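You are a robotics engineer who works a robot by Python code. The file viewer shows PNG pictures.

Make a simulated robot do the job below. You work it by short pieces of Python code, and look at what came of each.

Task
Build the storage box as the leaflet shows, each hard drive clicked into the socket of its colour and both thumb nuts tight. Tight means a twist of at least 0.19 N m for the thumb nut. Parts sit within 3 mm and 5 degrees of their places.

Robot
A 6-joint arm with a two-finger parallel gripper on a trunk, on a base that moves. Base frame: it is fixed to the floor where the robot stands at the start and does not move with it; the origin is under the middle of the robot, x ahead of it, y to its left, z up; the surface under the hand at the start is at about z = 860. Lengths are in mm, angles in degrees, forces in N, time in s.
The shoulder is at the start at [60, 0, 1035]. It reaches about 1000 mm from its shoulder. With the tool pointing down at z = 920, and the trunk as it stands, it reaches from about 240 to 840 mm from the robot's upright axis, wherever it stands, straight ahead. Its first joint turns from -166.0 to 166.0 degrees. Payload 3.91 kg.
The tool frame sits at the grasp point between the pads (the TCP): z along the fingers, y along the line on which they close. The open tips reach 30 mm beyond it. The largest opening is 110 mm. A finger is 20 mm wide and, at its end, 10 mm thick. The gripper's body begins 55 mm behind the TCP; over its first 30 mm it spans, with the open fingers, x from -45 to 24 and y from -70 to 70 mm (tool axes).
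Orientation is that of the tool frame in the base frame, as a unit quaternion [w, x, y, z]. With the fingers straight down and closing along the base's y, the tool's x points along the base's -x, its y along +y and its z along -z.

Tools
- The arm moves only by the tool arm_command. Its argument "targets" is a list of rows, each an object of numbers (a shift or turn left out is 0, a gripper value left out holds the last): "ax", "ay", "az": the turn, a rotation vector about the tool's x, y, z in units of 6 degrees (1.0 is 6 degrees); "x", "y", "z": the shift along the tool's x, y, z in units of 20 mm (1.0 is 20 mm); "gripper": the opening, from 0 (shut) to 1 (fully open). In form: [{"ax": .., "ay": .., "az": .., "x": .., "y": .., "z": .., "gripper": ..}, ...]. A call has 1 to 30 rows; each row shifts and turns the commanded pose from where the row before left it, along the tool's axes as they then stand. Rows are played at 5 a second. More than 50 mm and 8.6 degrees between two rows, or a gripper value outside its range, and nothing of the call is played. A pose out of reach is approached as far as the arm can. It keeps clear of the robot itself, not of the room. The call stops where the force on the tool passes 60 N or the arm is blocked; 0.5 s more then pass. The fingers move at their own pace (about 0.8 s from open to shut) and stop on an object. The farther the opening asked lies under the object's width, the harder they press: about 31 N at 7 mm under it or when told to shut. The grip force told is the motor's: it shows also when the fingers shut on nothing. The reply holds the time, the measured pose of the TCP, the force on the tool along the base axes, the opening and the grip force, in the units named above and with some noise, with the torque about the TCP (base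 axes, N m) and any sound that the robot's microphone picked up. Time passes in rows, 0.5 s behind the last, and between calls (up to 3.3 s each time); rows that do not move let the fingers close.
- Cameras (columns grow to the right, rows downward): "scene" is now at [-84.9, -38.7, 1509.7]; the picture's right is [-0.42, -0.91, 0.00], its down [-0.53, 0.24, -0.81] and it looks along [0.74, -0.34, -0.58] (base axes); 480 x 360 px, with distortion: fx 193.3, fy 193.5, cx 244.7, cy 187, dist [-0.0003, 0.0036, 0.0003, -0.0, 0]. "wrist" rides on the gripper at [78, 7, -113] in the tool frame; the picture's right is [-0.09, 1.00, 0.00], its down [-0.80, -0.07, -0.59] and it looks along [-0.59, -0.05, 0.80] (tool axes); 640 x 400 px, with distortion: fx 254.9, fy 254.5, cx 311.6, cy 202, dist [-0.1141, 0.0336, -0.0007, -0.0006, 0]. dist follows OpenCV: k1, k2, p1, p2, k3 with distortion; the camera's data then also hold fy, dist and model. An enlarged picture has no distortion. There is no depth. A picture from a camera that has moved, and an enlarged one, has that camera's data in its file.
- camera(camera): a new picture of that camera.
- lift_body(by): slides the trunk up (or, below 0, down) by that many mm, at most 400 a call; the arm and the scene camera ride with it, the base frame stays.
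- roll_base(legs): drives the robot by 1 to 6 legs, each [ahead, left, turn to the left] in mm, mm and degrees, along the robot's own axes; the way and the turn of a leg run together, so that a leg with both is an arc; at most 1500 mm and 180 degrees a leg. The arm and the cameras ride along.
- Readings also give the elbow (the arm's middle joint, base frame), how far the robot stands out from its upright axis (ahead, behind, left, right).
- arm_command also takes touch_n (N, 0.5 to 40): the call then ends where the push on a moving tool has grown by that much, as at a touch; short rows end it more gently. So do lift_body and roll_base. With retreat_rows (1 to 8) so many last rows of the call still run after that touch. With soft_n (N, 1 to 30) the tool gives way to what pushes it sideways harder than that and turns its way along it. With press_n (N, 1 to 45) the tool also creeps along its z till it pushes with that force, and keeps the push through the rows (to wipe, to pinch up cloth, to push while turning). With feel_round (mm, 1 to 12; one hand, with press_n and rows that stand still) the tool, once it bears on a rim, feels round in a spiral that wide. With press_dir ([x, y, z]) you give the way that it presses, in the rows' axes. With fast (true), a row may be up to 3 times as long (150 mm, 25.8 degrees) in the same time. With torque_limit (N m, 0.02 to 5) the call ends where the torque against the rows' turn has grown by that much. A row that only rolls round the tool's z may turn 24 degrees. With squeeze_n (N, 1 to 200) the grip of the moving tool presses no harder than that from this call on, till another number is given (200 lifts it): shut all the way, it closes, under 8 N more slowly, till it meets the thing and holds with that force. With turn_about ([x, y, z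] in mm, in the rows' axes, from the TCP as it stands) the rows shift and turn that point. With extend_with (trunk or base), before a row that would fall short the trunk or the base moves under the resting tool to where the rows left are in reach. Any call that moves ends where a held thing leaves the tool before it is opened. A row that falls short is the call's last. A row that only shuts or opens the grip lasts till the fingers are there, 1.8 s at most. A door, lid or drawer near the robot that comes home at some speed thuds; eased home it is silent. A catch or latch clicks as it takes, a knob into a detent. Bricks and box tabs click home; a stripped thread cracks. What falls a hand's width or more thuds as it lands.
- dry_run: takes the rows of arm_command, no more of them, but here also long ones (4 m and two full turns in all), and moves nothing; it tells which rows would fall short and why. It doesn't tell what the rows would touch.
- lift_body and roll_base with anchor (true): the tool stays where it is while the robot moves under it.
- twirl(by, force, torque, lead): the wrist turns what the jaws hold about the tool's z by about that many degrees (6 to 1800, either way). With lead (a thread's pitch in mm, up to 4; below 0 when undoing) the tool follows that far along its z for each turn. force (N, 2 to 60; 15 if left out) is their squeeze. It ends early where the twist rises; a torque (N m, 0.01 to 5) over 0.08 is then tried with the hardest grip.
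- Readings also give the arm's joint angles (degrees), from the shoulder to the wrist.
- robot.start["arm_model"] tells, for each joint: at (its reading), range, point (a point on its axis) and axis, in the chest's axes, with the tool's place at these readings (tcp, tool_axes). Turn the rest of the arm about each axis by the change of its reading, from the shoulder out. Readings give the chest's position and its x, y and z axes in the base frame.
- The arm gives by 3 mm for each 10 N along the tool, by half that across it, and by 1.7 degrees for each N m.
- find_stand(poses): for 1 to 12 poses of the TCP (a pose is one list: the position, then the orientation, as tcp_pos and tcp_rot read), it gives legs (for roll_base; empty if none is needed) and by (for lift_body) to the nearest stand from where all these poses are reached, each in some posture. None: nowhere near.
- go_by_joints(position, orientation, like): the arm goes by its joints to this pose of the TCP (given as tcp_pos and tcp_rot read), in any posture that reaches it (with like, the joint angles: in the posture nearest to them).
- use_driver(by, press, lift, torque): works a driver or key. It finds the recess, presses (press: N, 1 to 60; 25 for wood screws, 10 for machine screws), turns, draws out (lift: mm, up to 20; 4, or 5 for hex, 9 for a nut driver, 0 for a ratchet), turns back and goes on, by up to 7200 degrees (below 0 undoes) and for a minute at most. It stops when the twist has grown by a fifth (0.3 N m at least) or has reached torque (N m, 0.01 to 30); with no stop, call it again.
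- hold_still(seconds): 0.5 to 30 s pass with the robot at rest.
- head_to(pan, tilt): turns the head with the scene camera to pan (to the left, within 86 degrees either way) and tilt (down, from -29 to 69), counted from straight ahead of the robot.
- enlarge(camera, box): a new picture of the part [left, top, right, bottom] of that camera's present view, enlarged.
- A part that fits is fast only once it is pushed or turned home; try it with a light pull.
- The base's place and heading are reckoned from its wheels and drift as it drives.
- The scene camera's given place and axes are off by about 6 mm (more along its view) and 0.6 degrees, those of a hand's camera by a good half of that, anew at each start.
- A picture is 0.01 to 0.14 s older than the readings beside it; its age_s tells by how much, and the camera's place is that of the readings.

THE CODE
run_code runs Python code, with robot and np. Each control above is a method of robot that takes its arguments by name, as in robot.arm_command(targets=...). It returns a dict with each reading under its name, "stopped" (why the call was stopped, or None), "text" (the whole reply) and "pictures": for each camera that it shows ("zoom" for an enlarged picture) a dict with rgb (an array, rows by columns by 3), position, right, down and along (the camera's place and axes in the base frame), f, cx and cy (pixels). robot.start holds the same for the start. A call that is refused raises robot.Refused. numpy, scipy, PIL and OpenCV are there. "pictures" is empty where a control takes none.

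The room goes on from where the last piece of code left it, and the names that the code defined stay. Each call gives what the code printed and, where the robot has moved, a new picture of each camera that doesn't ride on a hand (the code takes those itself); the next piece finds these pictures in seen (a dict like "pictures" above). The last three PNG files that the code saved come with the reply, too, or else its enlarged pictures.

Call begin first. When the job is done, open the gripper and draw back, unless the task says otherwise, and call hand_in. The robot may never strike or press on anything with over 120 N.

Request:
begin()

```text
The code runs in /workdir/runs/start0.
clock: 0.0
tcp_pos: [512.4, 17.8, 1155.8]
tcp_rot: [0.0, -0.001, 1.0, 0.0]
wrist_force: [0.2, 0.1, 0.2]
torque: [0.02, 0.0, 0.03]
grip_width: 109.9
gripper_force: 0.1
joint angles: [-10.5, 19.3, 0.0, 77.9, 0.0, 82.8, 10.5]
elbow: [154.2, 16.1, 1455.3]
trunk travel left (down, up): [-450.0, 90.0]
robot x, y, heading: [0.1, -2.8, 0.2]
stands out: [556.0, 280.0, 280.0, 280.0]
chest position: [-0.3, -0.1, 1034.5]
chest axes: [[1.0, 0.0, -0.0008], [0.0, 1.0, -0.0001], [0.0008, 0.0001, 1.0]]
head pan, tilt: [-24.9, 35.5]
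at 0 s; pictures: scene
```

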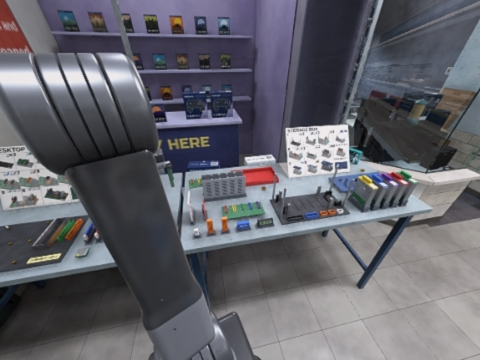

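```python
from PIL import Image
import json
print({k:(v if k not in ('pictures',) else None) for k,v in robot.start.items()})
def save(p,name,scale=1):
    im=Image.fromarray(p['rgb'])
    if scale!=1: im=im.resize((int(im.width*scale),int(im.height*scale)),Image.LANCZOS)
    im.save(name)
r=robot.enlarge(camera='scene',box=[280,120,360,180]); save(r['pictures']['zoom'],'a.png'); print(r['text'])
r=robot.enlarge(camera='scene',box=[180,150,300,240]); save(r['pictures']['zoom'],'b.png')
r=robot.enlarge(camera='scene',box=[260,140,430,240]); save(r['pictures']['zoom'],'c.png')
print({k:(v if k!='rgb' else v.shape) for k,v in r['pictures']['zoom'].items()})
```

```text
{'stopped': None, 'text': 'clock: 0.0\ntcp_pos: [512.4, 17.8, 1155.8]\ntcp_rot: [0.0, -0.001, 1.0, 0.0]\nwrist_force: [0.2, 0.1, 0.2]\ntorque: [0.02, 0.0, 0.03]\ngrip_width: 109.9\ngripper_force: 0.1\njoint angles: [-10.5, 19.3, 0.0, 77.9, 0.0, 82.8, 10.5]\nelbow: [154.2, 16.1, 1455.3]\ntrunk travel left (down, up): [-450.0, 90.0]\nrobot x, y, heading: [0.1, -2.8, 0.2]\nstands out: [556.0, 280.0, 280.0, 280.0]\nchest position: [-0.3, -0.1, 1034.5]\nchest axes: [[1.0, 0.0, -0.0008], [0.0, 1.0, -0.0001], [0.0008, 0.0001, 1.0]]\nhead pan, tilt: [-24.9, 35.5]', 'clock': 0.0, 'tcp_pos': [512.4, 17.8, 1155.8], 'tcp_rot': [0.0, -0.001, 1.0, 0.0], 'wrist_force': [0.2, 0.1, 0.2], 'torque': [0.02, 0.0, 0.03], 'grip_width': 109.9, 'gripper_force': 0.1, 'joint angles': [-10.5, 19.3, 0.0, 77.9, 0.0, 82.8, 10.5], 'elbow': [154.2, 16.1, 1455.3], 'trunk travel left (down, up)': [-450.0, 90.0], 'robot x, y, heading': [0.1, -2.8, 0.2], 'stands out': [556.0, 280.0, 280.0, 280.0], 'chest position': [-0.3, -0.1, 1034.5], 'chest axes': [[1.0, 0.0, -0.0008], [0.0, 1.0, -0.0001], [0.0008, 0.0001, 1.0]], 'head pan, tilt': [-24.9, 35.5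], 'pictures': None, 'arm_model': {'at': [-10.52, 19.29, 0.0, 77.94, 0.0, 82.77, 10.52], 'range': [[-164.0, 164.0], [-84.0, 118.0], [0.0, 0.0], [2.0, 152.0], [-164.0, 164.0], [-115.0, 115.0], [-172.0, 172.0]], 'point': [[59.3, -0.1, -179.8], [59.2, -0.1, 0.2], [101.0, 7.6, 122.0], [152.1, 17.1, 422.6], [258.4, 36.8, 358.6], [509.0, 17.2, 328.0], [509.1, 17.2, 258.0]], 'axis': [[0.0008, 0.0001, -1.0], [-0.1825, 0.9832, 0.0], [0.0, 0.0, 0.0], [-0.1825, 0.9832, 0.0], [0.9755, 0.1811, -0.125], [-0.1825, 0.9832, -0.0001], [0.0009, 0.0001, -1.0]], 'slides': [False, False, False, False, False, False, False], 'tcp': [509.2, 17.2, 123.0], 'tool_axes': [[-1.0, 0.0, -0.0009], [0.0, 1.0, 0.0001], [0.0009, 0.0001, -1.0]]}}
5.98 times; it has an f, cx and cy of its own
{'position': array([ -84.9,  -38.7, 1509.7]), 'right': array([-4.205e-01, -9.073e-01,  4.000e-04]), 'down': array([-0.5271,  0.2439, -0.814 ]), 'along': array([ 0.7385, -0.3426, -0.5808]), 'f': 547.5, 'cx': -43.5, 'cy': 170.6, 'age_s': 0.041, 'rgb': (358, 480, 3)}
at 0 s; pictures: a.png, b.png, c.png
```

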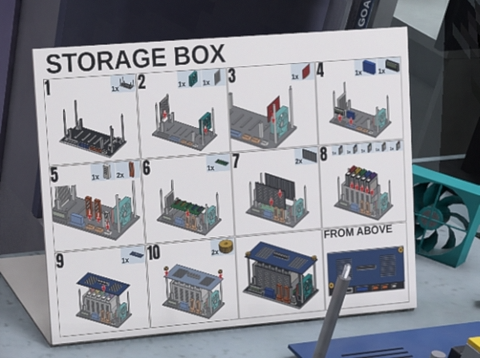

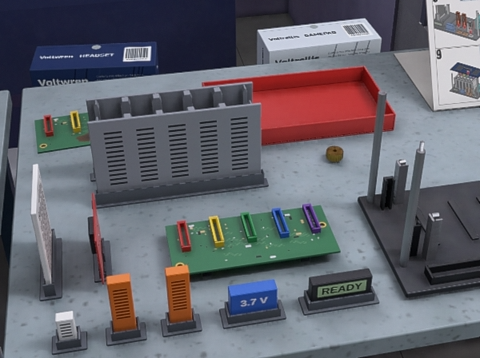

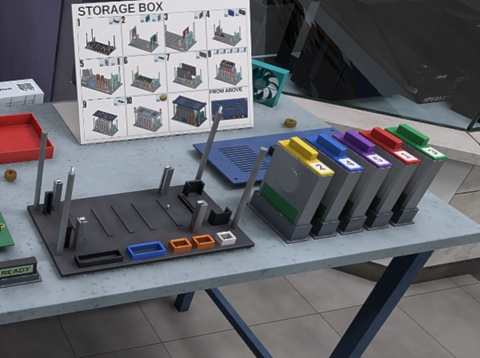

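```python
import cv2
from scipy.spatial.transform import Rotation as Rot
def q2R(q): return Rot.from_quat([q[1],q[2],q[3],q[0]]).as_matrix()
def R2q(R):
    q=Rot.from_matrix(R).as_quat(); return [q[3],q[0],q[1],q[2]]
r=robot.camera(camera='wrist'); p=r['pictures']['wrist']; print(r.keys()); print({k:(v if k!='rgb' else v.shape) for k,v in p.items()}); save(p,'a.png',1.5)
r=robot.camera(camera='scene'); p=r['pictures']['scene']; print({k:(v if k!='rgb' else v.shape) for k,v in p.items()}); save(p,'b.png',2)
```

```text
dict_keys(['stopped', 'text', 'taken', 'pictures'])
{'position': array([ 433.4,   24.3, 1269.3]), 'right': array([ 8.850e-02,  9.961e-01, -4.000e-04]), 'down': array([ 0.8013, -0.071 ,  0.5941]), 'along': array([ 0.5917, -0.0529, -0.8044]), 'f': 254.9, 'cx': 311.6, 'cy': 202.0, 'fy': 254.5, 'dist': array([-0.1141,  0.0336, -0.0007, -0.0006,  0.    ]), 'model': 'radial', 'age_s': 0.041, 'rgb': (400, 640, 3)}
{'position': array([ -84.9,  -38.7, 1509.7]), 'right': array([-4.205e-01, -9.073e-01,  4.000e-04]), 'down': array([-0.5271,  0.2439, -0.814 ]), 'along': array([ 0.7385, -0.3426, -0.5808]), 'f': 193.3, 'cx': 244.7, 'cy': 187.0, 'fy': 193.5, 'dist': array([-0.0003,  0.0036,  0.0003, -0.    ,  0.    ]), 'model': 'radial', 'age_s': 0.041, 'rgb': (360, 480, 3)}
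at 0 s; pictures: a.png, b.png
```

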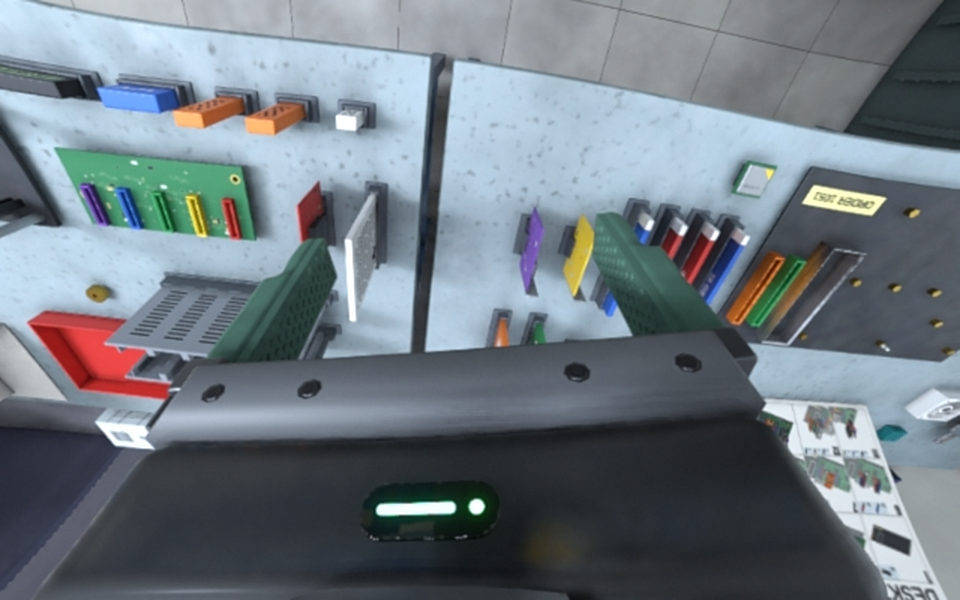

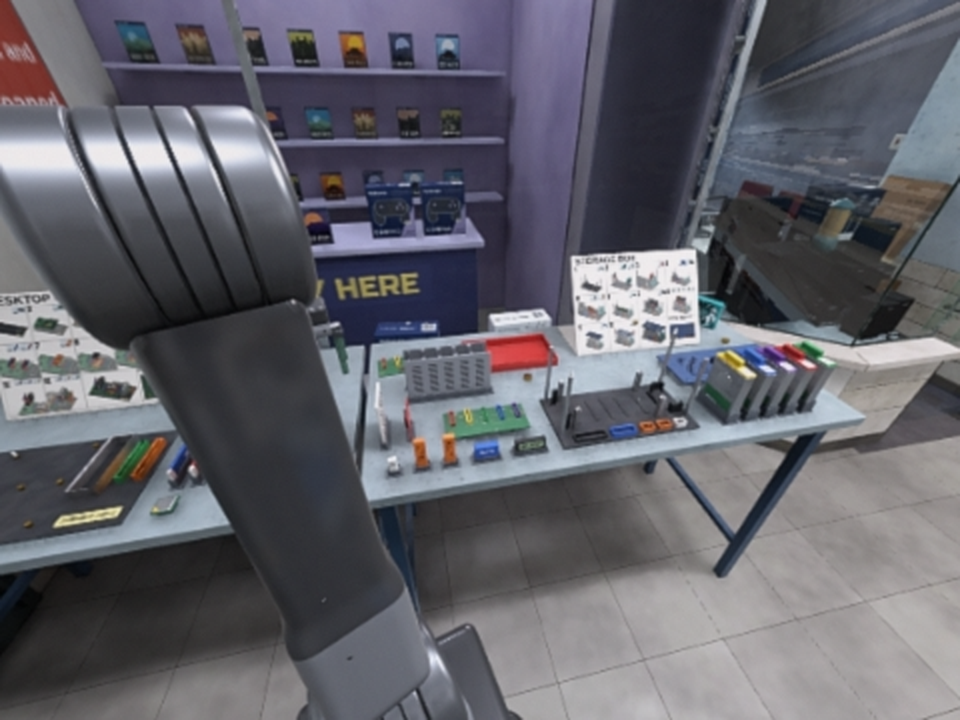

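```python
def Kof(p):
    return np.array([[p['f'],0,p['cx']],[0,p.get('fy',p['f']),p['cy']],[0,0,1.]]), np.array(p.get('dist',np.zeros(5)),float)
def Rc(p):
    R=np.array([p['right'],p['down'],p['along']]).T
    u,s,vt=np.linalg.svd(R); return u@vt
def ray(p,uv):
    K,d=Kof(p)
    n=cv2.undistortPointsIter(np.array([[uv]],float),K,d,None,None,(cv2.TERM_CRITERIA_COUNT|cv2.TERM_CRITERIA_EPS,50,1e-9))[0,0]
    v=Rc(p)@np.array([n[0],n[1],1.]); return np.array(p['position'],float), v/np.linalg.norm(v)
def bp(p,uv,z):
    o,v=ray(p,uv); return o+v*(z-o[2])/v[2]
def proj(p,X):
    K,d=Kof(p); X=np.atleast_2d(np.array(X,float)); Xc=(X-p['position'])@Rc(p)
    return cv2.projectPoints(Xc,np.zeros(3),np.zeros(3),K,d)[0][:,0]
def tri(obs):
    A=np.zeros((3,3));b=np.zeros(3)
    for p,uv in obs:
        o,v=ray(p,uv); M=np.eye(3)-np.outer(v,v); A+=M; b+=M@o
    X=np.linalg.solve(A,b); return X,[np.round(proj(p,X)[0]-uv,1) for p,uv in obs]
np.set_printoptions(precision=2,suppress=True,linewidth=160)
S0=p
W0=robot.camera(camera='wrist')['pictures']['wrist']
for n,uv in dict(tl=(366,503),tr=(864,418),farl=(372,345),base_fl=(564,449),base_fr=(700,426),base_bl=(541,400),leafl=(577,355),leafr=(698,344),nut=(527,378),nut2=(725,341),white=(393,472),fan=(710,328),dr1=(735,423),dr5=(808,410)).items():
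    print(n,bp(S0,(uv[0]/2,uv[1]/2),860))
for n,uv in dict(tl=(433,55),e=(60,10),nut=(97,294),white=(357,114)).items():
    print(n,bp(W0,(uv[0]/1.5,uv[1]/1.5),860))
print(tri([(S0,(527/2,378/2)),(W0,(97/1.5,294/1.5))]))
```

```text
tl [446.54 -17.18 860.  ]
tr [  178.52 -1189.89   860.  ]
farl [1046.91 -145.3   860.  ]
base_fl [ 403.59 -452.52  860.  ]
base_fr [ 328.3  -795.82  860.  ]
base_bl [ 576.57 -496.    860.  ]
leafl [ 719.02 -711.71  860.  ]
leafr [  608.89 -1107.22   860.  ]
nut [ 678.34 -510.97  860.  ]
nut2 [  585.43 -1203.32   860.  ]
white [501.14 -83.78 860.  ]
fan [  668.94 -1232.91   860.  ]
dr1 [ 299.96 -882.64  860.  ]
dr5 [  255.47 -1095.14   860.  ]
tl [446.43  -8.96 860.  ]
e [ 375.03 -339.07  860.  ]
nut [ 672.44 -527.65  860.  ]
white [490.38 -91.71 860.  ]
(array([ 659.85, -499.84,  878.24]), [array([ 0.1, -0.4]), array([ 0.7, -0.9])])
at 0 s; pictures: none, as the robot has not moved
```

```python
r=robot.head_to(pan=-80,tilt=55); print(r['text'])
```

```text
clock: 1.6
tcp_pos: [512.2, 18.1, 1155.5]
tcp_rot: [-0.001, -0.001, 1.0, 0.0]
wrist_force: [0.2, 0.0, -0.2]
torque: [-0.01, -0.03, -0.02]
grip_width: 109.9
gripper_force: 0.0
joint angles: [-10.6, 19.3, 0.0, 78.0, 0.0, 82.8, 10.6]
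elbow: [154.2, 16.1, 1455.3]
trunk travel left (down, up): [-450.0, 90.0]
robot x, y, heading: [0.1, -2.8, 0.2]
stands out: [556.0, 280.0, 280.0, 280.0]
chest position: [-0.3, -0.1, 1034.5]
chest axes: [[1.0, 0.0, -0.0007], [0.0, 1.0, -0.0001], [0.0007, 0.0001, 1.0]]
head pan, tilt: [-79.9, 54.9]
at 2 s; pictures: scene
```

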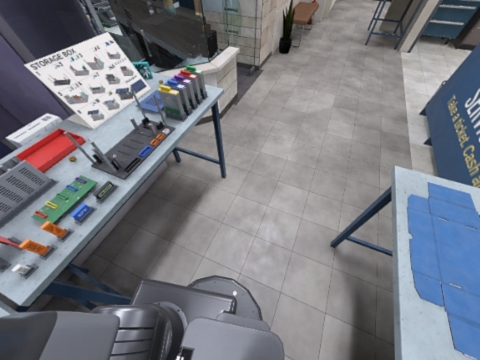

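```python
S=seen['scene']
for uv,z in [((393,167),860),((400,350),860),((334,245),0),((223,176),0),((223,91),860),((20,308),860),((425,140),0),((470,178),0)]:
    print(uv,bp(S,uv,z))
```

```text
(393, 167) [-679.   -717.05  860.  ]
(400, 350) [-541.01  -90.17  860.  ]
(334, 245) [-749.79 -682.34    0.  ]
(223, 176) [  258.12 -1191.16     0.  ]
(223, 91) [  174.24 -1177.28   860.  ]
(20, 308) [449.15  -3.24 860.  ]
(425, 140) [-1860.   -2096.35     0.  ]
(470, 178) [-2091.43 -1588.23     0.  ]
at 2 s; pictures: none, as the robot has not moved
```

```python
r=robot.roll_base(legs=[[0,0,-13.1],[37,-600,0]]); print(r['text'])
r=robot.head_to(pan=-15,tilt=40)
```

```text
clock: 5.9
tcp_pos: [402.2, -684.4, 1155.8]
tcp_rot: [-0.001, 0.117, 0.993, 0.0]
wrist_force: [0.0, 0.0, -0.9]
torque: [-0.01, 0.0, -0.04]
grip_width: 109.9
gripper_force: 0.0
joint angles: [-10.5, 19.3, 0.0, 77.9, 0.0, 82.8, 10.5]
elbow: [58.1, -605.6, 1456.9]
trunk travel left (down, up): [-450.0, 90.0]
robot x, y, heading: [-99.6, -583.4, -13.3]
stands out: [556.0, 280.0, 280.0, 280.0]
chest position: [-99.9, -584.3, 1034.1]
chest axes: [[0.973, -0.2309, -0.0007], [0.2309, 0.973, -0.0004], [0.0008, 0.0002, 1.0]]
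head pan, tilt: [-79.9, 54.9]
at 8 s; pictures: scene
```

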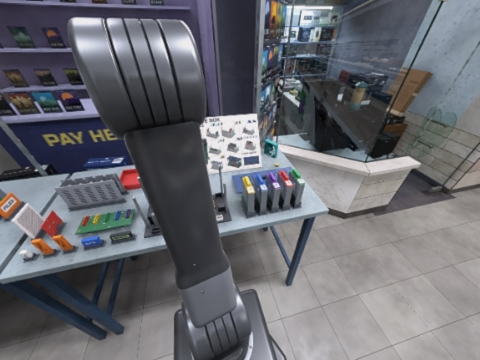

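```python
ST={}
def upd(r):
    if 'tcp_pos' in r:
        ST['p']=np.array(r['tcp_pos'],float); ST['R']=q2R(r['tcp_rot']); ST['r']=r
    return r
upd(r)
def Rz(a): return Rot.from_euler('z',a,degrees=True).as_matrix()
def Ry(a): return Rot.from_euler('y',a,degrees=True).as_matrix()
def Rx(a): return Rot.from_euler('x',a,degrees=True).as_matrix()
RD=np.diag([-1.,1,-1])
def ori(yaw,tilt=0,roll=0):
    # yaw: heading of tool -x ; tilt>0: fingers point forward
    return Rz(yaw)@Rx(roll)@Ry(-tilt)@RD
def rows_to(p0,R0,p1,R1,step=40,astep=8,n=None):
    rv=Rot.from_matrix(R0.T@R1).as_rotvec(); ang=np.degrees(np.linalg.norm(rv))
    d=np.array(p1,float)-p0
    if n is None: n=max(1,int(np.ceil(np.linalg.norm(d)/step)),int(np.ceil(ang/astep)))
    rows=[];R=R0.copy()
    for i in range(n):
        s=R.T@d/n/20; a=np.degrees(rv)/n/6
        rows.append(dict(x=float(s[0]),y=float(s[1]),z=float(s[2]),ax=float(a[0]),ay=float(a[1]),az=float(a[2])))
        R=R@Rot.from_rotvec(rv/n).as_matrix()
    return rows
def brief(r):
    R=q2R(r['tcp_rot']); yaw=np.degrees(np.arctan2(-R[0,1],R[1,1]))
    extra=[l for l in r['text'].split('\n') if not l.startswith(('clock','tcp_','wrist_force','torque:','grip_width','gripper_force','joint angles','elbow','trunk travel','robot x','stands out','chest','head pan'))]
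    print('t',r['clock'],'p',r['tcp_pos'],'yaw %.1f'%yaw,'z',R[:,2].round(3),'F',r['wrist_force'],'T',r['torque'],'w',r['grip_width'],r['gripper_force'],'stop',r['stopped'],extra)
def cmd(rows,quiet=False,**kw):
    r=upd(robot.arm_command(targets=rows,**kw))
    if not quiet or r['stopped']: brief(r)
    return r
def move(p,R=None,step=40,astep=8,grip=None,quiet=False,**kw):
    if R is None: R=ST['R']
    rows=rows_to(ST['p'],ST['R'],p,R,step,astep)
    if grip is not None:
        for w in rows: w['gripper']=float(grip/110)
    for i in range(0,len(rows),30):
        r=cmd(rows[i:i+30],quiet=quiet,**kw)
        if r['stopped']: break
    return r
def wpic(): return robot.camera(camera='wrist')['pictures']['wrist']
def zoom(box,cam='wrist'): return robot.enlarge(camera=cam,box=[float(b) for b in box])['pictures']['zoom']
def saveu(p,name,scale=1):
    im=Image.fromarray(p['rgb'][::-1,::-1].copy())
    if scale!=1: im=im.resize((int(im.width*scale),int(im.height*scale)),Image.LANCZOS)
    im.save(name)
move([500,-700,1230],ori(-13,15))
r=move([548,-882,1212],ori(-13,35)); print(r['text']); print(r.keys())
W=wpic(); save(W,'a.png',1.5)
```

```text
t 8.9 p [499.7, -700.7, 1233.2] yaw -12.9 z [ 0.25 -0.06 -0.97] F [-0.9, -0.1, 0.9] T [0.04, 0.02, 0.0] w 109.9 0.0 stop None ["joints allow a turn about the tool's z of: [160.0, -180.0]"]
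t 11.0 p [546.7, -882.4, 1211.6] yaw -12.9 z [ 0.56 -0.13 -0.82] F [-0.7, 1.3, -0.1] T [0.01, -0.02, -0.01] w 109.9 0.1 stop None ["joints allow a turn about the tool's z of: [180.0, -160.0]"]
clock: 11.0
tcp_pos: [546.7, -882.4, 1211.6]
tcp_rot: [0.3, 0.106, 0.947, -0.036]
wrist_force: [-0.7, 1.3, -0.1]
torque: [0.01, -0.02, -0.01]
grip_width: 109.9
gripper_force: 0.1
joint angles: [8.1, 30.1, 0.0, 59.3, 5.7, 55.7, -10.4]
elbow: [116.5, -660.2, 1432.1]
joints allow a turn about the tool's z of: [180.0, -160.0]
trunk travel left (down, up): [-450.0, 90.0]
robot x, y, heading: [-99.6, -583.5, -13.3]
stands out: [724.0, 280.0, 280.0, 280.0]
chest position: [-99.5, -584.8, 1035.5]
chest axes: [[0.973, -0.231, -0.0012], [0.231, 0.973, 0.0003], [0.0011, -0.0006, 1.0]]
head pan, tilt: [-15.0, 40.0]
dict_keys(['stopped', 'text', 'clock', 'tcp_pos', 'tcp_rot', 'wrist_force', 'torque', 'grip_width', 'gripper_force', 'joint angles', 'elbow', "joints allow a turn about the tool's z of", 'trunk travel left (down, up)', 'robot x, y, heading', 'stands out', 'chest position', 'chest axes', 'head pan, tilt', 'pictures'])
at 11 s; pictures: scene, a.png
```

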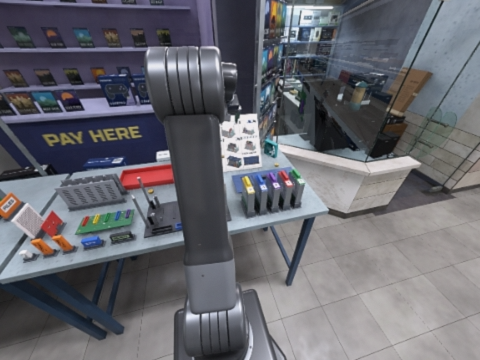

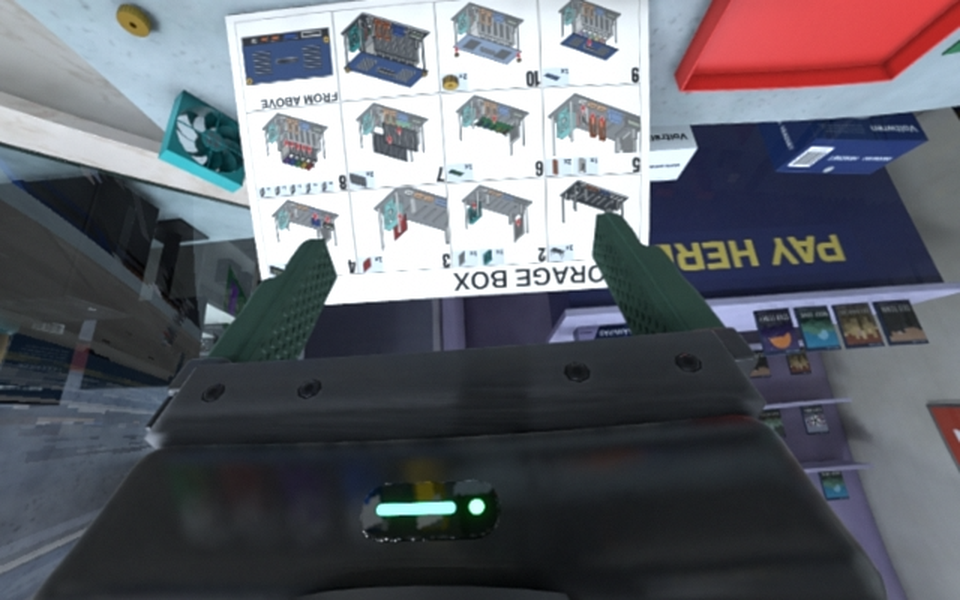

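```python
W1=W
low=[]
for box in [[355,50,440,125],[290,50,375,125],[222,55,307,130],[155,60,240,135],[355,0,440,65],[290,0,375,65],[222,0,307,70],[150,0,240,75]]:
    low.append(zoom(box))
print([z['rgb'].shape for z in low])
move([575,-889,1235],ori(-13,48))
W=wpic(); save(W,'a.png',1.5)
```

```text
[(397, 640, 3), (397, 640, 3), (397, 640, 3), (397, 640, 3), (397, 640, 3), (397, 640, 3), (397, 640, 3), (397, 640, 3)]
t 11.9 p [576.1, -887.9, 1234.7] yaw -12.9 z [ 0.72 -0.17 -0.67] F [0.2, -0.6, 0.4] T [0.0, -0.01, -0.01] w 109.9 0.0 stop None ["joints allow a turn about the tool's z of: [180.0, -160.0]"]
at 12 s; pictures: scene, a.png
```

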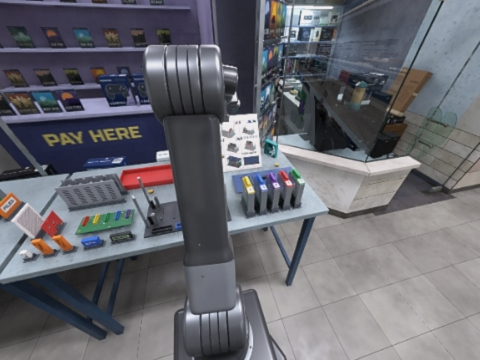

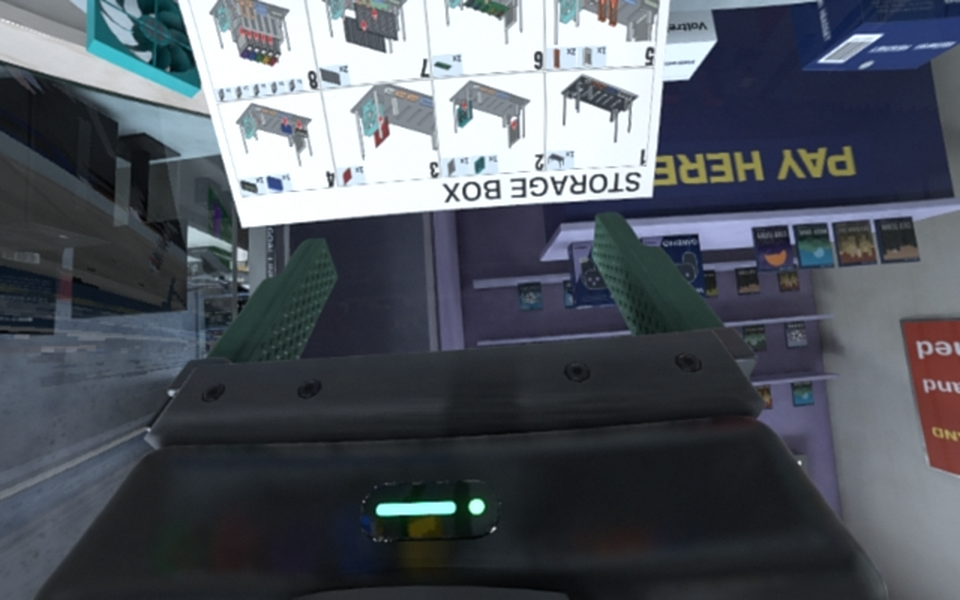

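```python
top=[zoom(b) for b in [[350,45,450,118],[280,48,380,121],[210,52,310,125],[140,60,240,133]]]
def up(p): return p['rgb'][::-1,::-1]
def mont(lst,name,scale=1.0,cols=2):
    ims=[Image.fromarray(np.ascontiguousarray(a)) for a in lst]
    ims=[i.resize((int(i.width*scale),int(i.height*scale)),Image.LANCZOS) for i in ims]
    w=max(i.width for i in ims);h=max(i.height for i in ims); rows=(len(ims)+cols-1)//cols
    M=Image.new('RGB',(w*cols,h*rows))
    for k,i in enumerate(ims): M.paste(i,((k%cols)*w,(k//cols)*h))
    M.save(name)
mont([up(z) for z in top],'a.png',1.2)
mont([up(z) for z in low[:4]],'b.png',1.2)
mont([up(z) for z in low[4:]],'c.png',1.2)
```

```text
at 12 s; pictures: a.png, b.png, c.png
```

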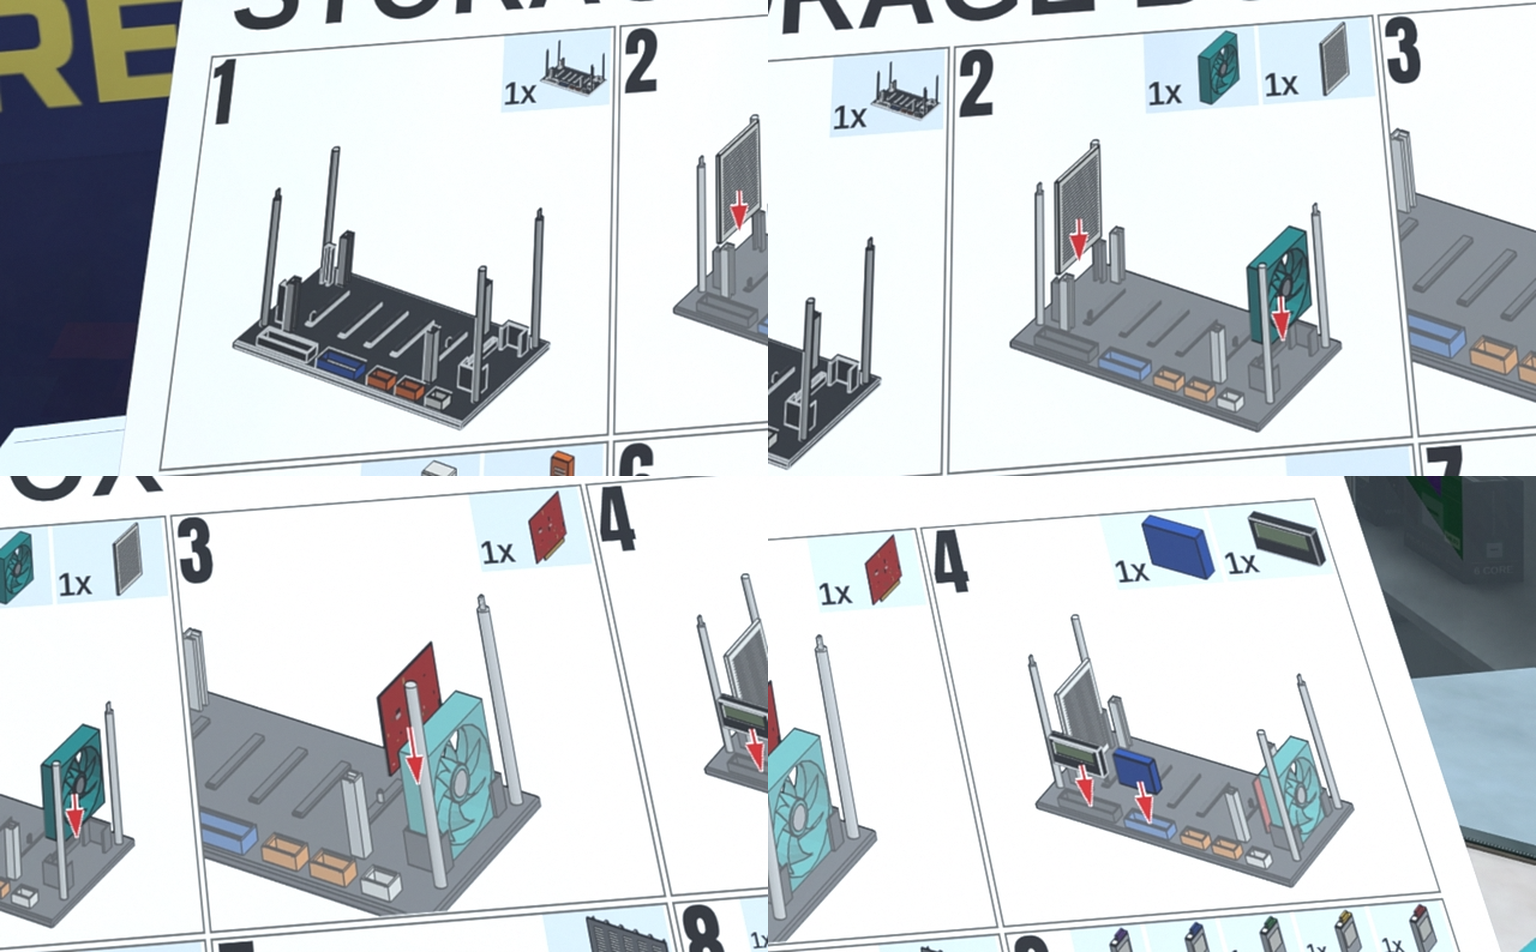

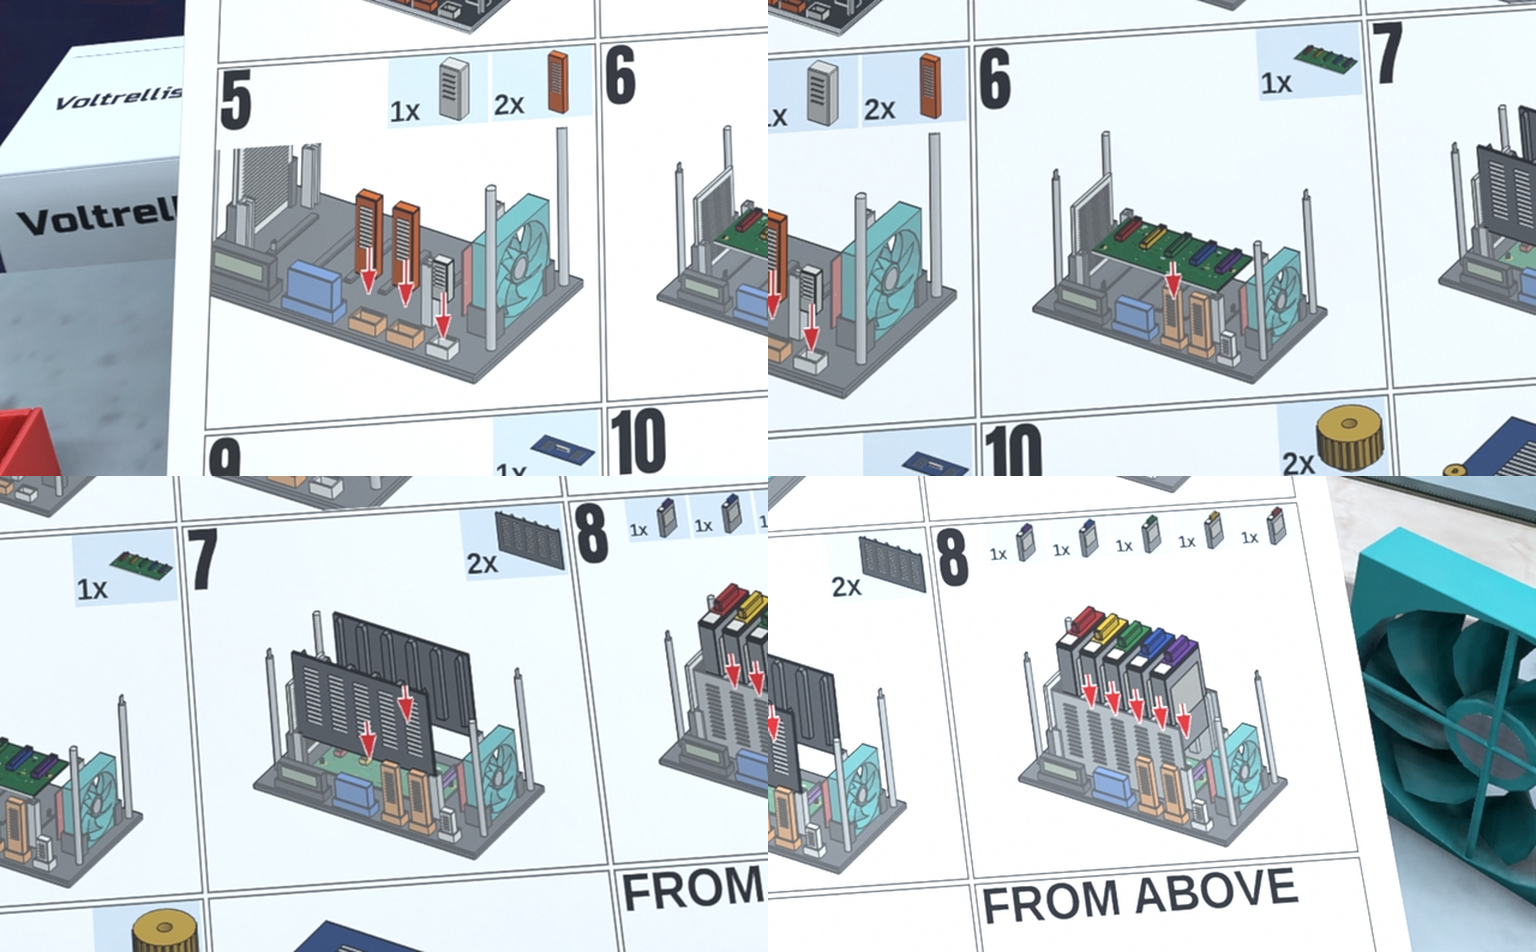

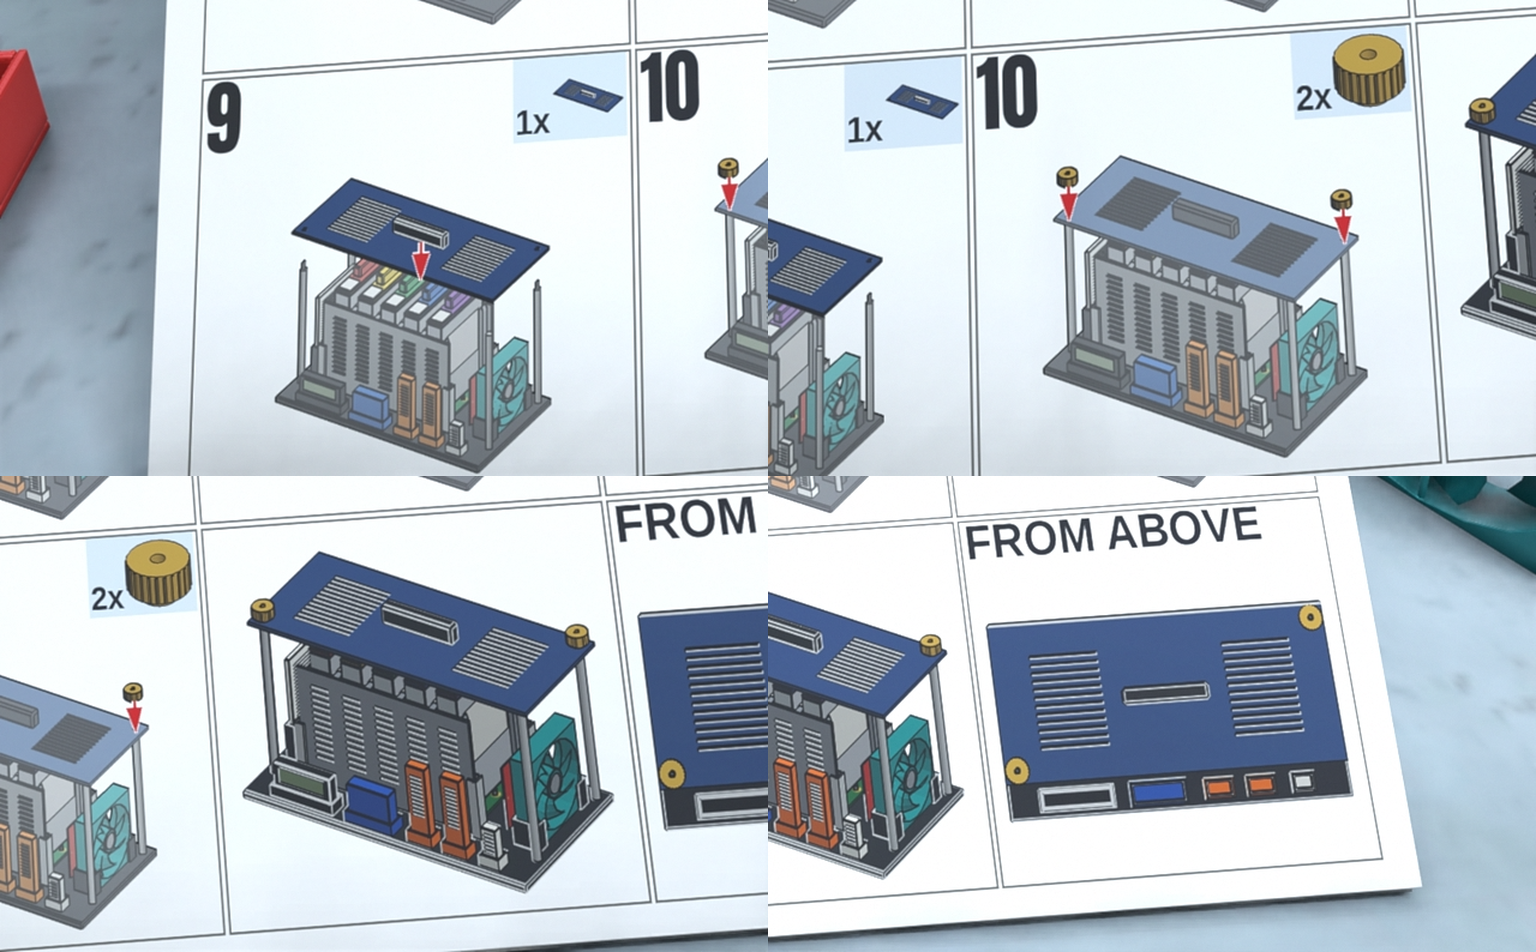

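```python
print(tri([(W1,(547/1.5,176/1.5)),(W,(546/1.5,71/1.5))]))
print(tri([(W1,(345/1.5,189/1.5)),(W,(322/1.5,88/1.5))]))
print(bp(W1,(226/1.5,15/1.5),860))
for uv in [(653,196),(242,227)]: print(ray(W,(uv[0]/1.5,uv[1]/1.5)))
print(W['position'],W1['position'])
z=zoom([215,55,295,115]); saveu(z,'a.png',1.5)
z=zoom([295,48,365,110]); saveu(z,'b.png',1.5)
```

```text
(array([ 732.73, -852.21, 1036.8 ]), [array([-1.1, -0.1]), array([1.3, 0.1])])
(array([  690.27, -1039.14,  1031.09]), [array([ 1.1, -0.5]), array([-1.3,  0.6])])
[  590.3  -1131.48   860.  ]
(array([ 443.5, -850.3, 1251.5]), array([ 0.93,  0.2 , -0.31]))
(array([ 443.5, -850.3, 1251.5]), array([ 0.64, -0.71, -0.29]))
[ 443.5 -850.3 1251.5] [ 423.5 -844.7 1258. ]
at 12 s; pictures: a.png, b.png
```

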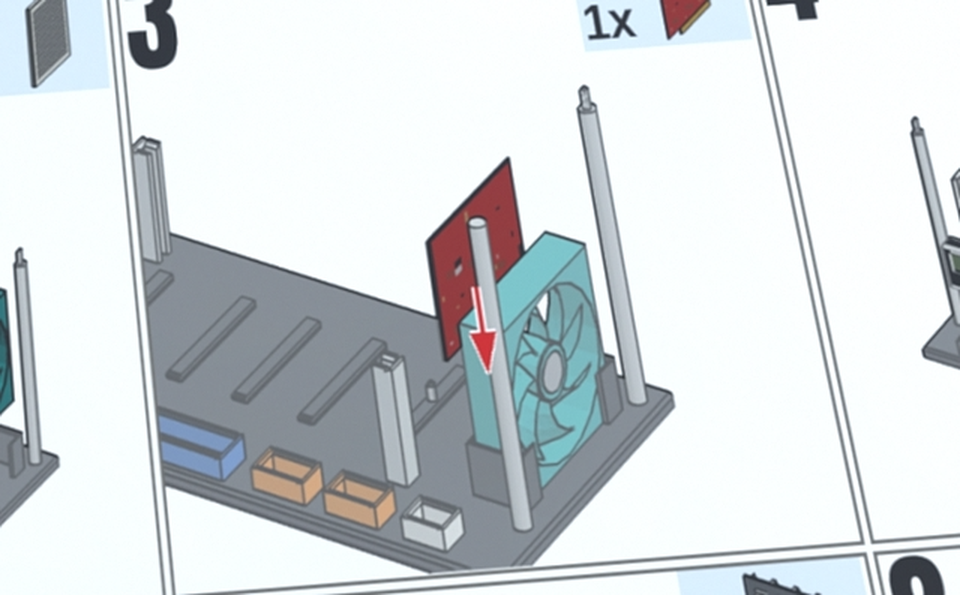

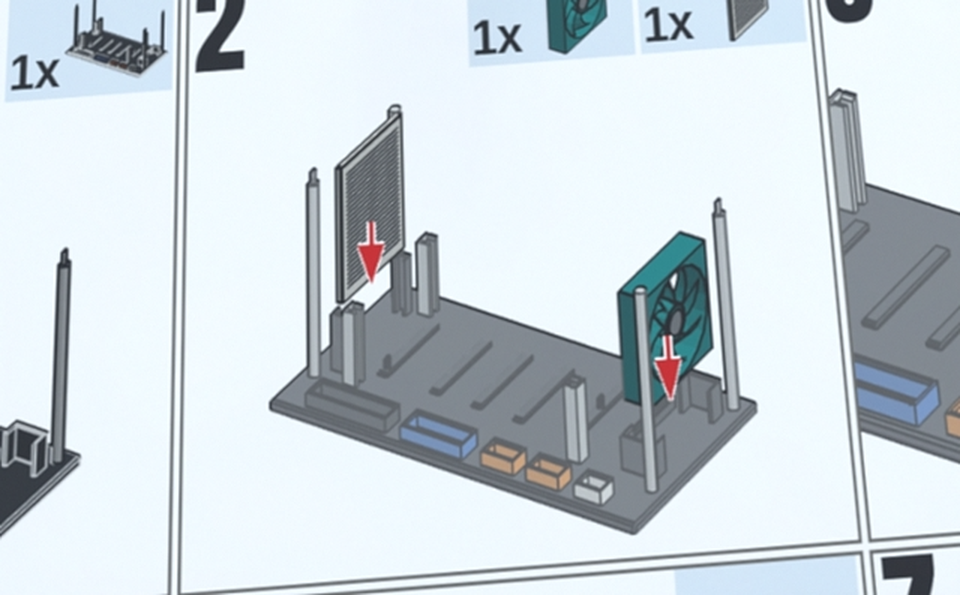

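```python
G={'R':Rz(13.0),'t':np.zeros(3)}
def toT(p):
    p=dict(p); p['position']=G['R']@np.array(p['position'])+G['t']
    for k in ('right','down','along'): p[k]=G['R']@np.array(p[k])
    p['tcp']=ST['p'].copy(); p['tR']=ST['R'].copy()
    return p
def upd(r):
    if 'tcp_pos' in r:
        ST['p']=G['R']@np.array(r['tcp_pos'],float)+G['t']; ST['R']=G['R']@q2R(r['tcp_rot']); ST['r']=r
        ST['F']=G['R']@np.array(r['wrist_force']); ST['T']=G['R']@np.array(r['torque']); ST['w']=r['grip_width']
    return r
upd(ST['r'])
def brief(r):
    R=ST['R']; yaw=np.degrees(np.arctan2(-R[0,1],R[1,1]))
    extra=[l for l in r['text'].split('\n') if not l.startswith(('clock','tcp_','wrist_force','torque:','grip_width','gripper_force','joint angles','elbow','trunk travel','robot x','stands out','chest','head pan','joints allow'))]
    print('t',r['clock'],'p',ST['p'].round(1),'yaw %.1f'%yaw,'z',(R[:,2]*1000).round(0),'F',ST['F'].round(1),'T',ST['T'].round(2),'w',r['grip_width'],r['gripper_force'],r['stopped'] or '',extra or '')
def wpic(): return toT(robot.camera(camera='wrist')['pictures']['wrist'])
def spic(): return toT(robot.camera(camera='scene')['pictures']['scene'])
def zoom(box,cam='wrist'): return toT(robot.enlarge(camera=cam,box=[float(b) for b in box])['pictures']['zoom'])
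move([640,-900,1200],ori(0,0))
A1=wpic(); saveu(A1,'a.png',2)
move([520,-900,1170],ori(0,0))
A2=wpic(); saveu(A2,'b.png',2)
move([560,-520,1170],ori(0,0))
A3=wpic(); saveu(A3,'c.png',2)
```

```text
t 13.5 p [ 636.8 -900.6 1199.8] yaw -0.1 z [    3.     8. -1000.] F [-0.5  0.9 -0.4] T [ 0.01 -0.01  0.02] w 109.9 0.1  
t 14.7 p [ 521.4 -900.5 1168. ] yaw 0.0 z [    2.     0. -1000.] F [-0.1 -0.7 -0.2] T [ 0.02 -0.03  0.  ] w 109.9 0.0  
t 17.7 p [ 560.8 -520.5 1170. ] yaw 0.0 z [    0.    -2. -1000.] F [-0.1 -0.1  0. ] T [0.02 0.01 0.05] w 109.9 0.0
at 18 s; pictures: scene, a.png, b.png, c.png
```

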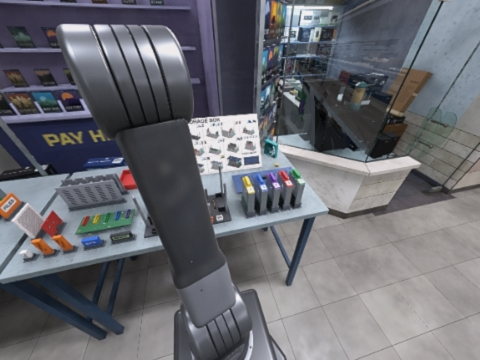

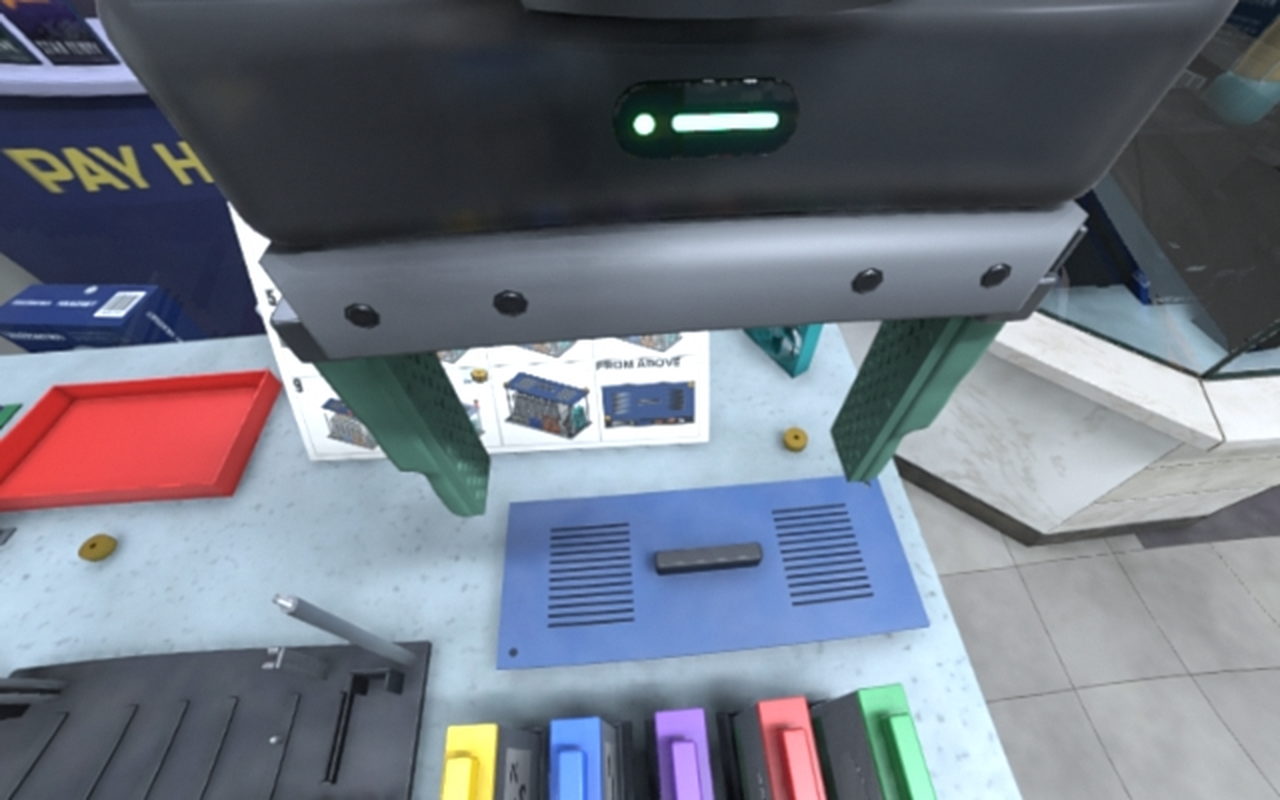

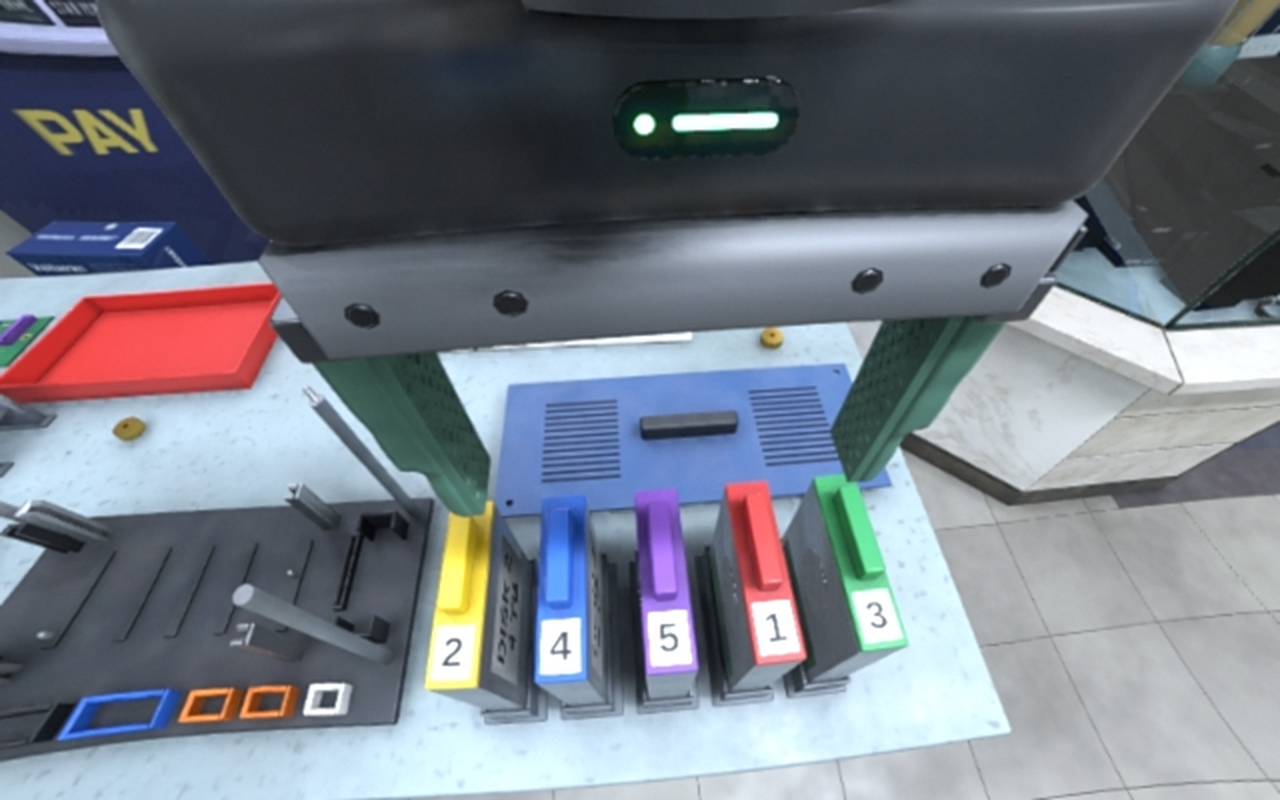

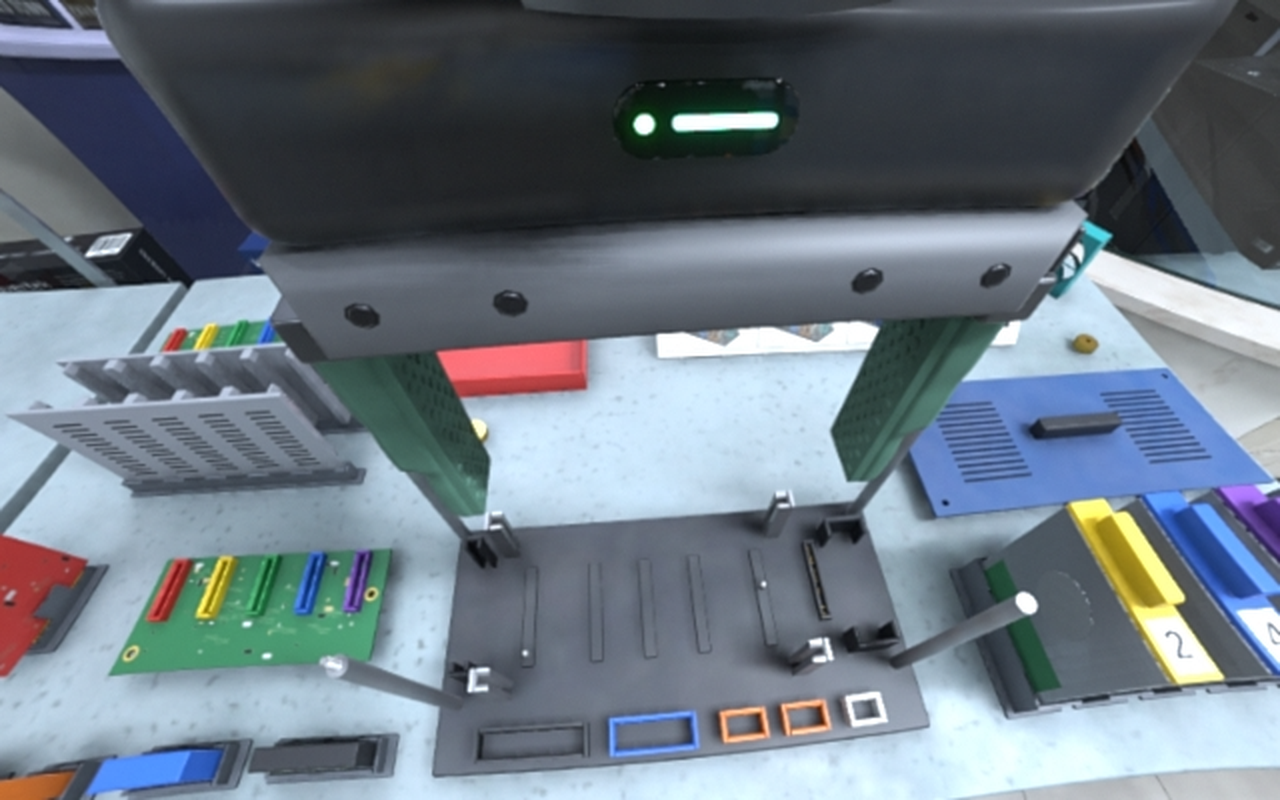

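```python
import time
move([560,-120,1170],ori(0,0))
A4=wpic(); saveu(A4,'a.png',2)
t=time.time()
z=zoom([250,0,430,112]); print(time.time()-t); saveu(z,'b.png',2)
ps=[wpic() for i in range(4)]
for p in ps: print(p['position'],p['along']*1000,p['age_s'])
print(z.keys(),z['position'],z['along'],z['f'],z['cx'],z['cy'])
move([750,-150,1200],ori(15,5))
A5=wpic(); saveu(A5,'c.png',2)
```

```text
t 20.4 p [ 561.5 -119.6 1167.7] yaw -0.1 z [    0.    -4. -1000.] F [-0.6  0.3  0.1] T [-0.02  0.04 -0.01] w 109.9 0.2  
1.134932518005371
[ 482.5  -110.39 1281.4 ] [ 590.94  -57.34 -804.6 ] 0.036
[ 482.5  -110.39 1281.4 ] [ 590.94  -57.34 -804.6 ] 0.036
[ 482.5  -110.39 1281.4 ] [ 590.94  -57.34 -804.6 ] 0.036
[ 482.5  -110.39 1281.4 ] [ 590.94  -57.34 -804.6 ] 0.036
dict_keys(['position', 'right', 'down', 'along', 'f', 'cx', 'cy', 'age_s', 'rgb', 'tcp', 'tR']) [ 482.5  -110.39 1281.4 ] [ 0.59 -0.06 -0.8 ] 788.9 222.5 679.7
t 22.1 p [ 643.  -132.7 1182.3] yaw 6.4 z [  35.    6. -999.] F [ 0.5 -0.8 -0.8] T [-0.05  0.02 -0.01] w 109.9 0.2  ['out of reach, approached as far as the arm can: row 3 (row 3: joint 3, 5 at its end (1 is at the shoulder); short by 32.0 mm and 3.0 degrees)']
at 22 s; pictures: scene, a.png, b.png, c.png
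```

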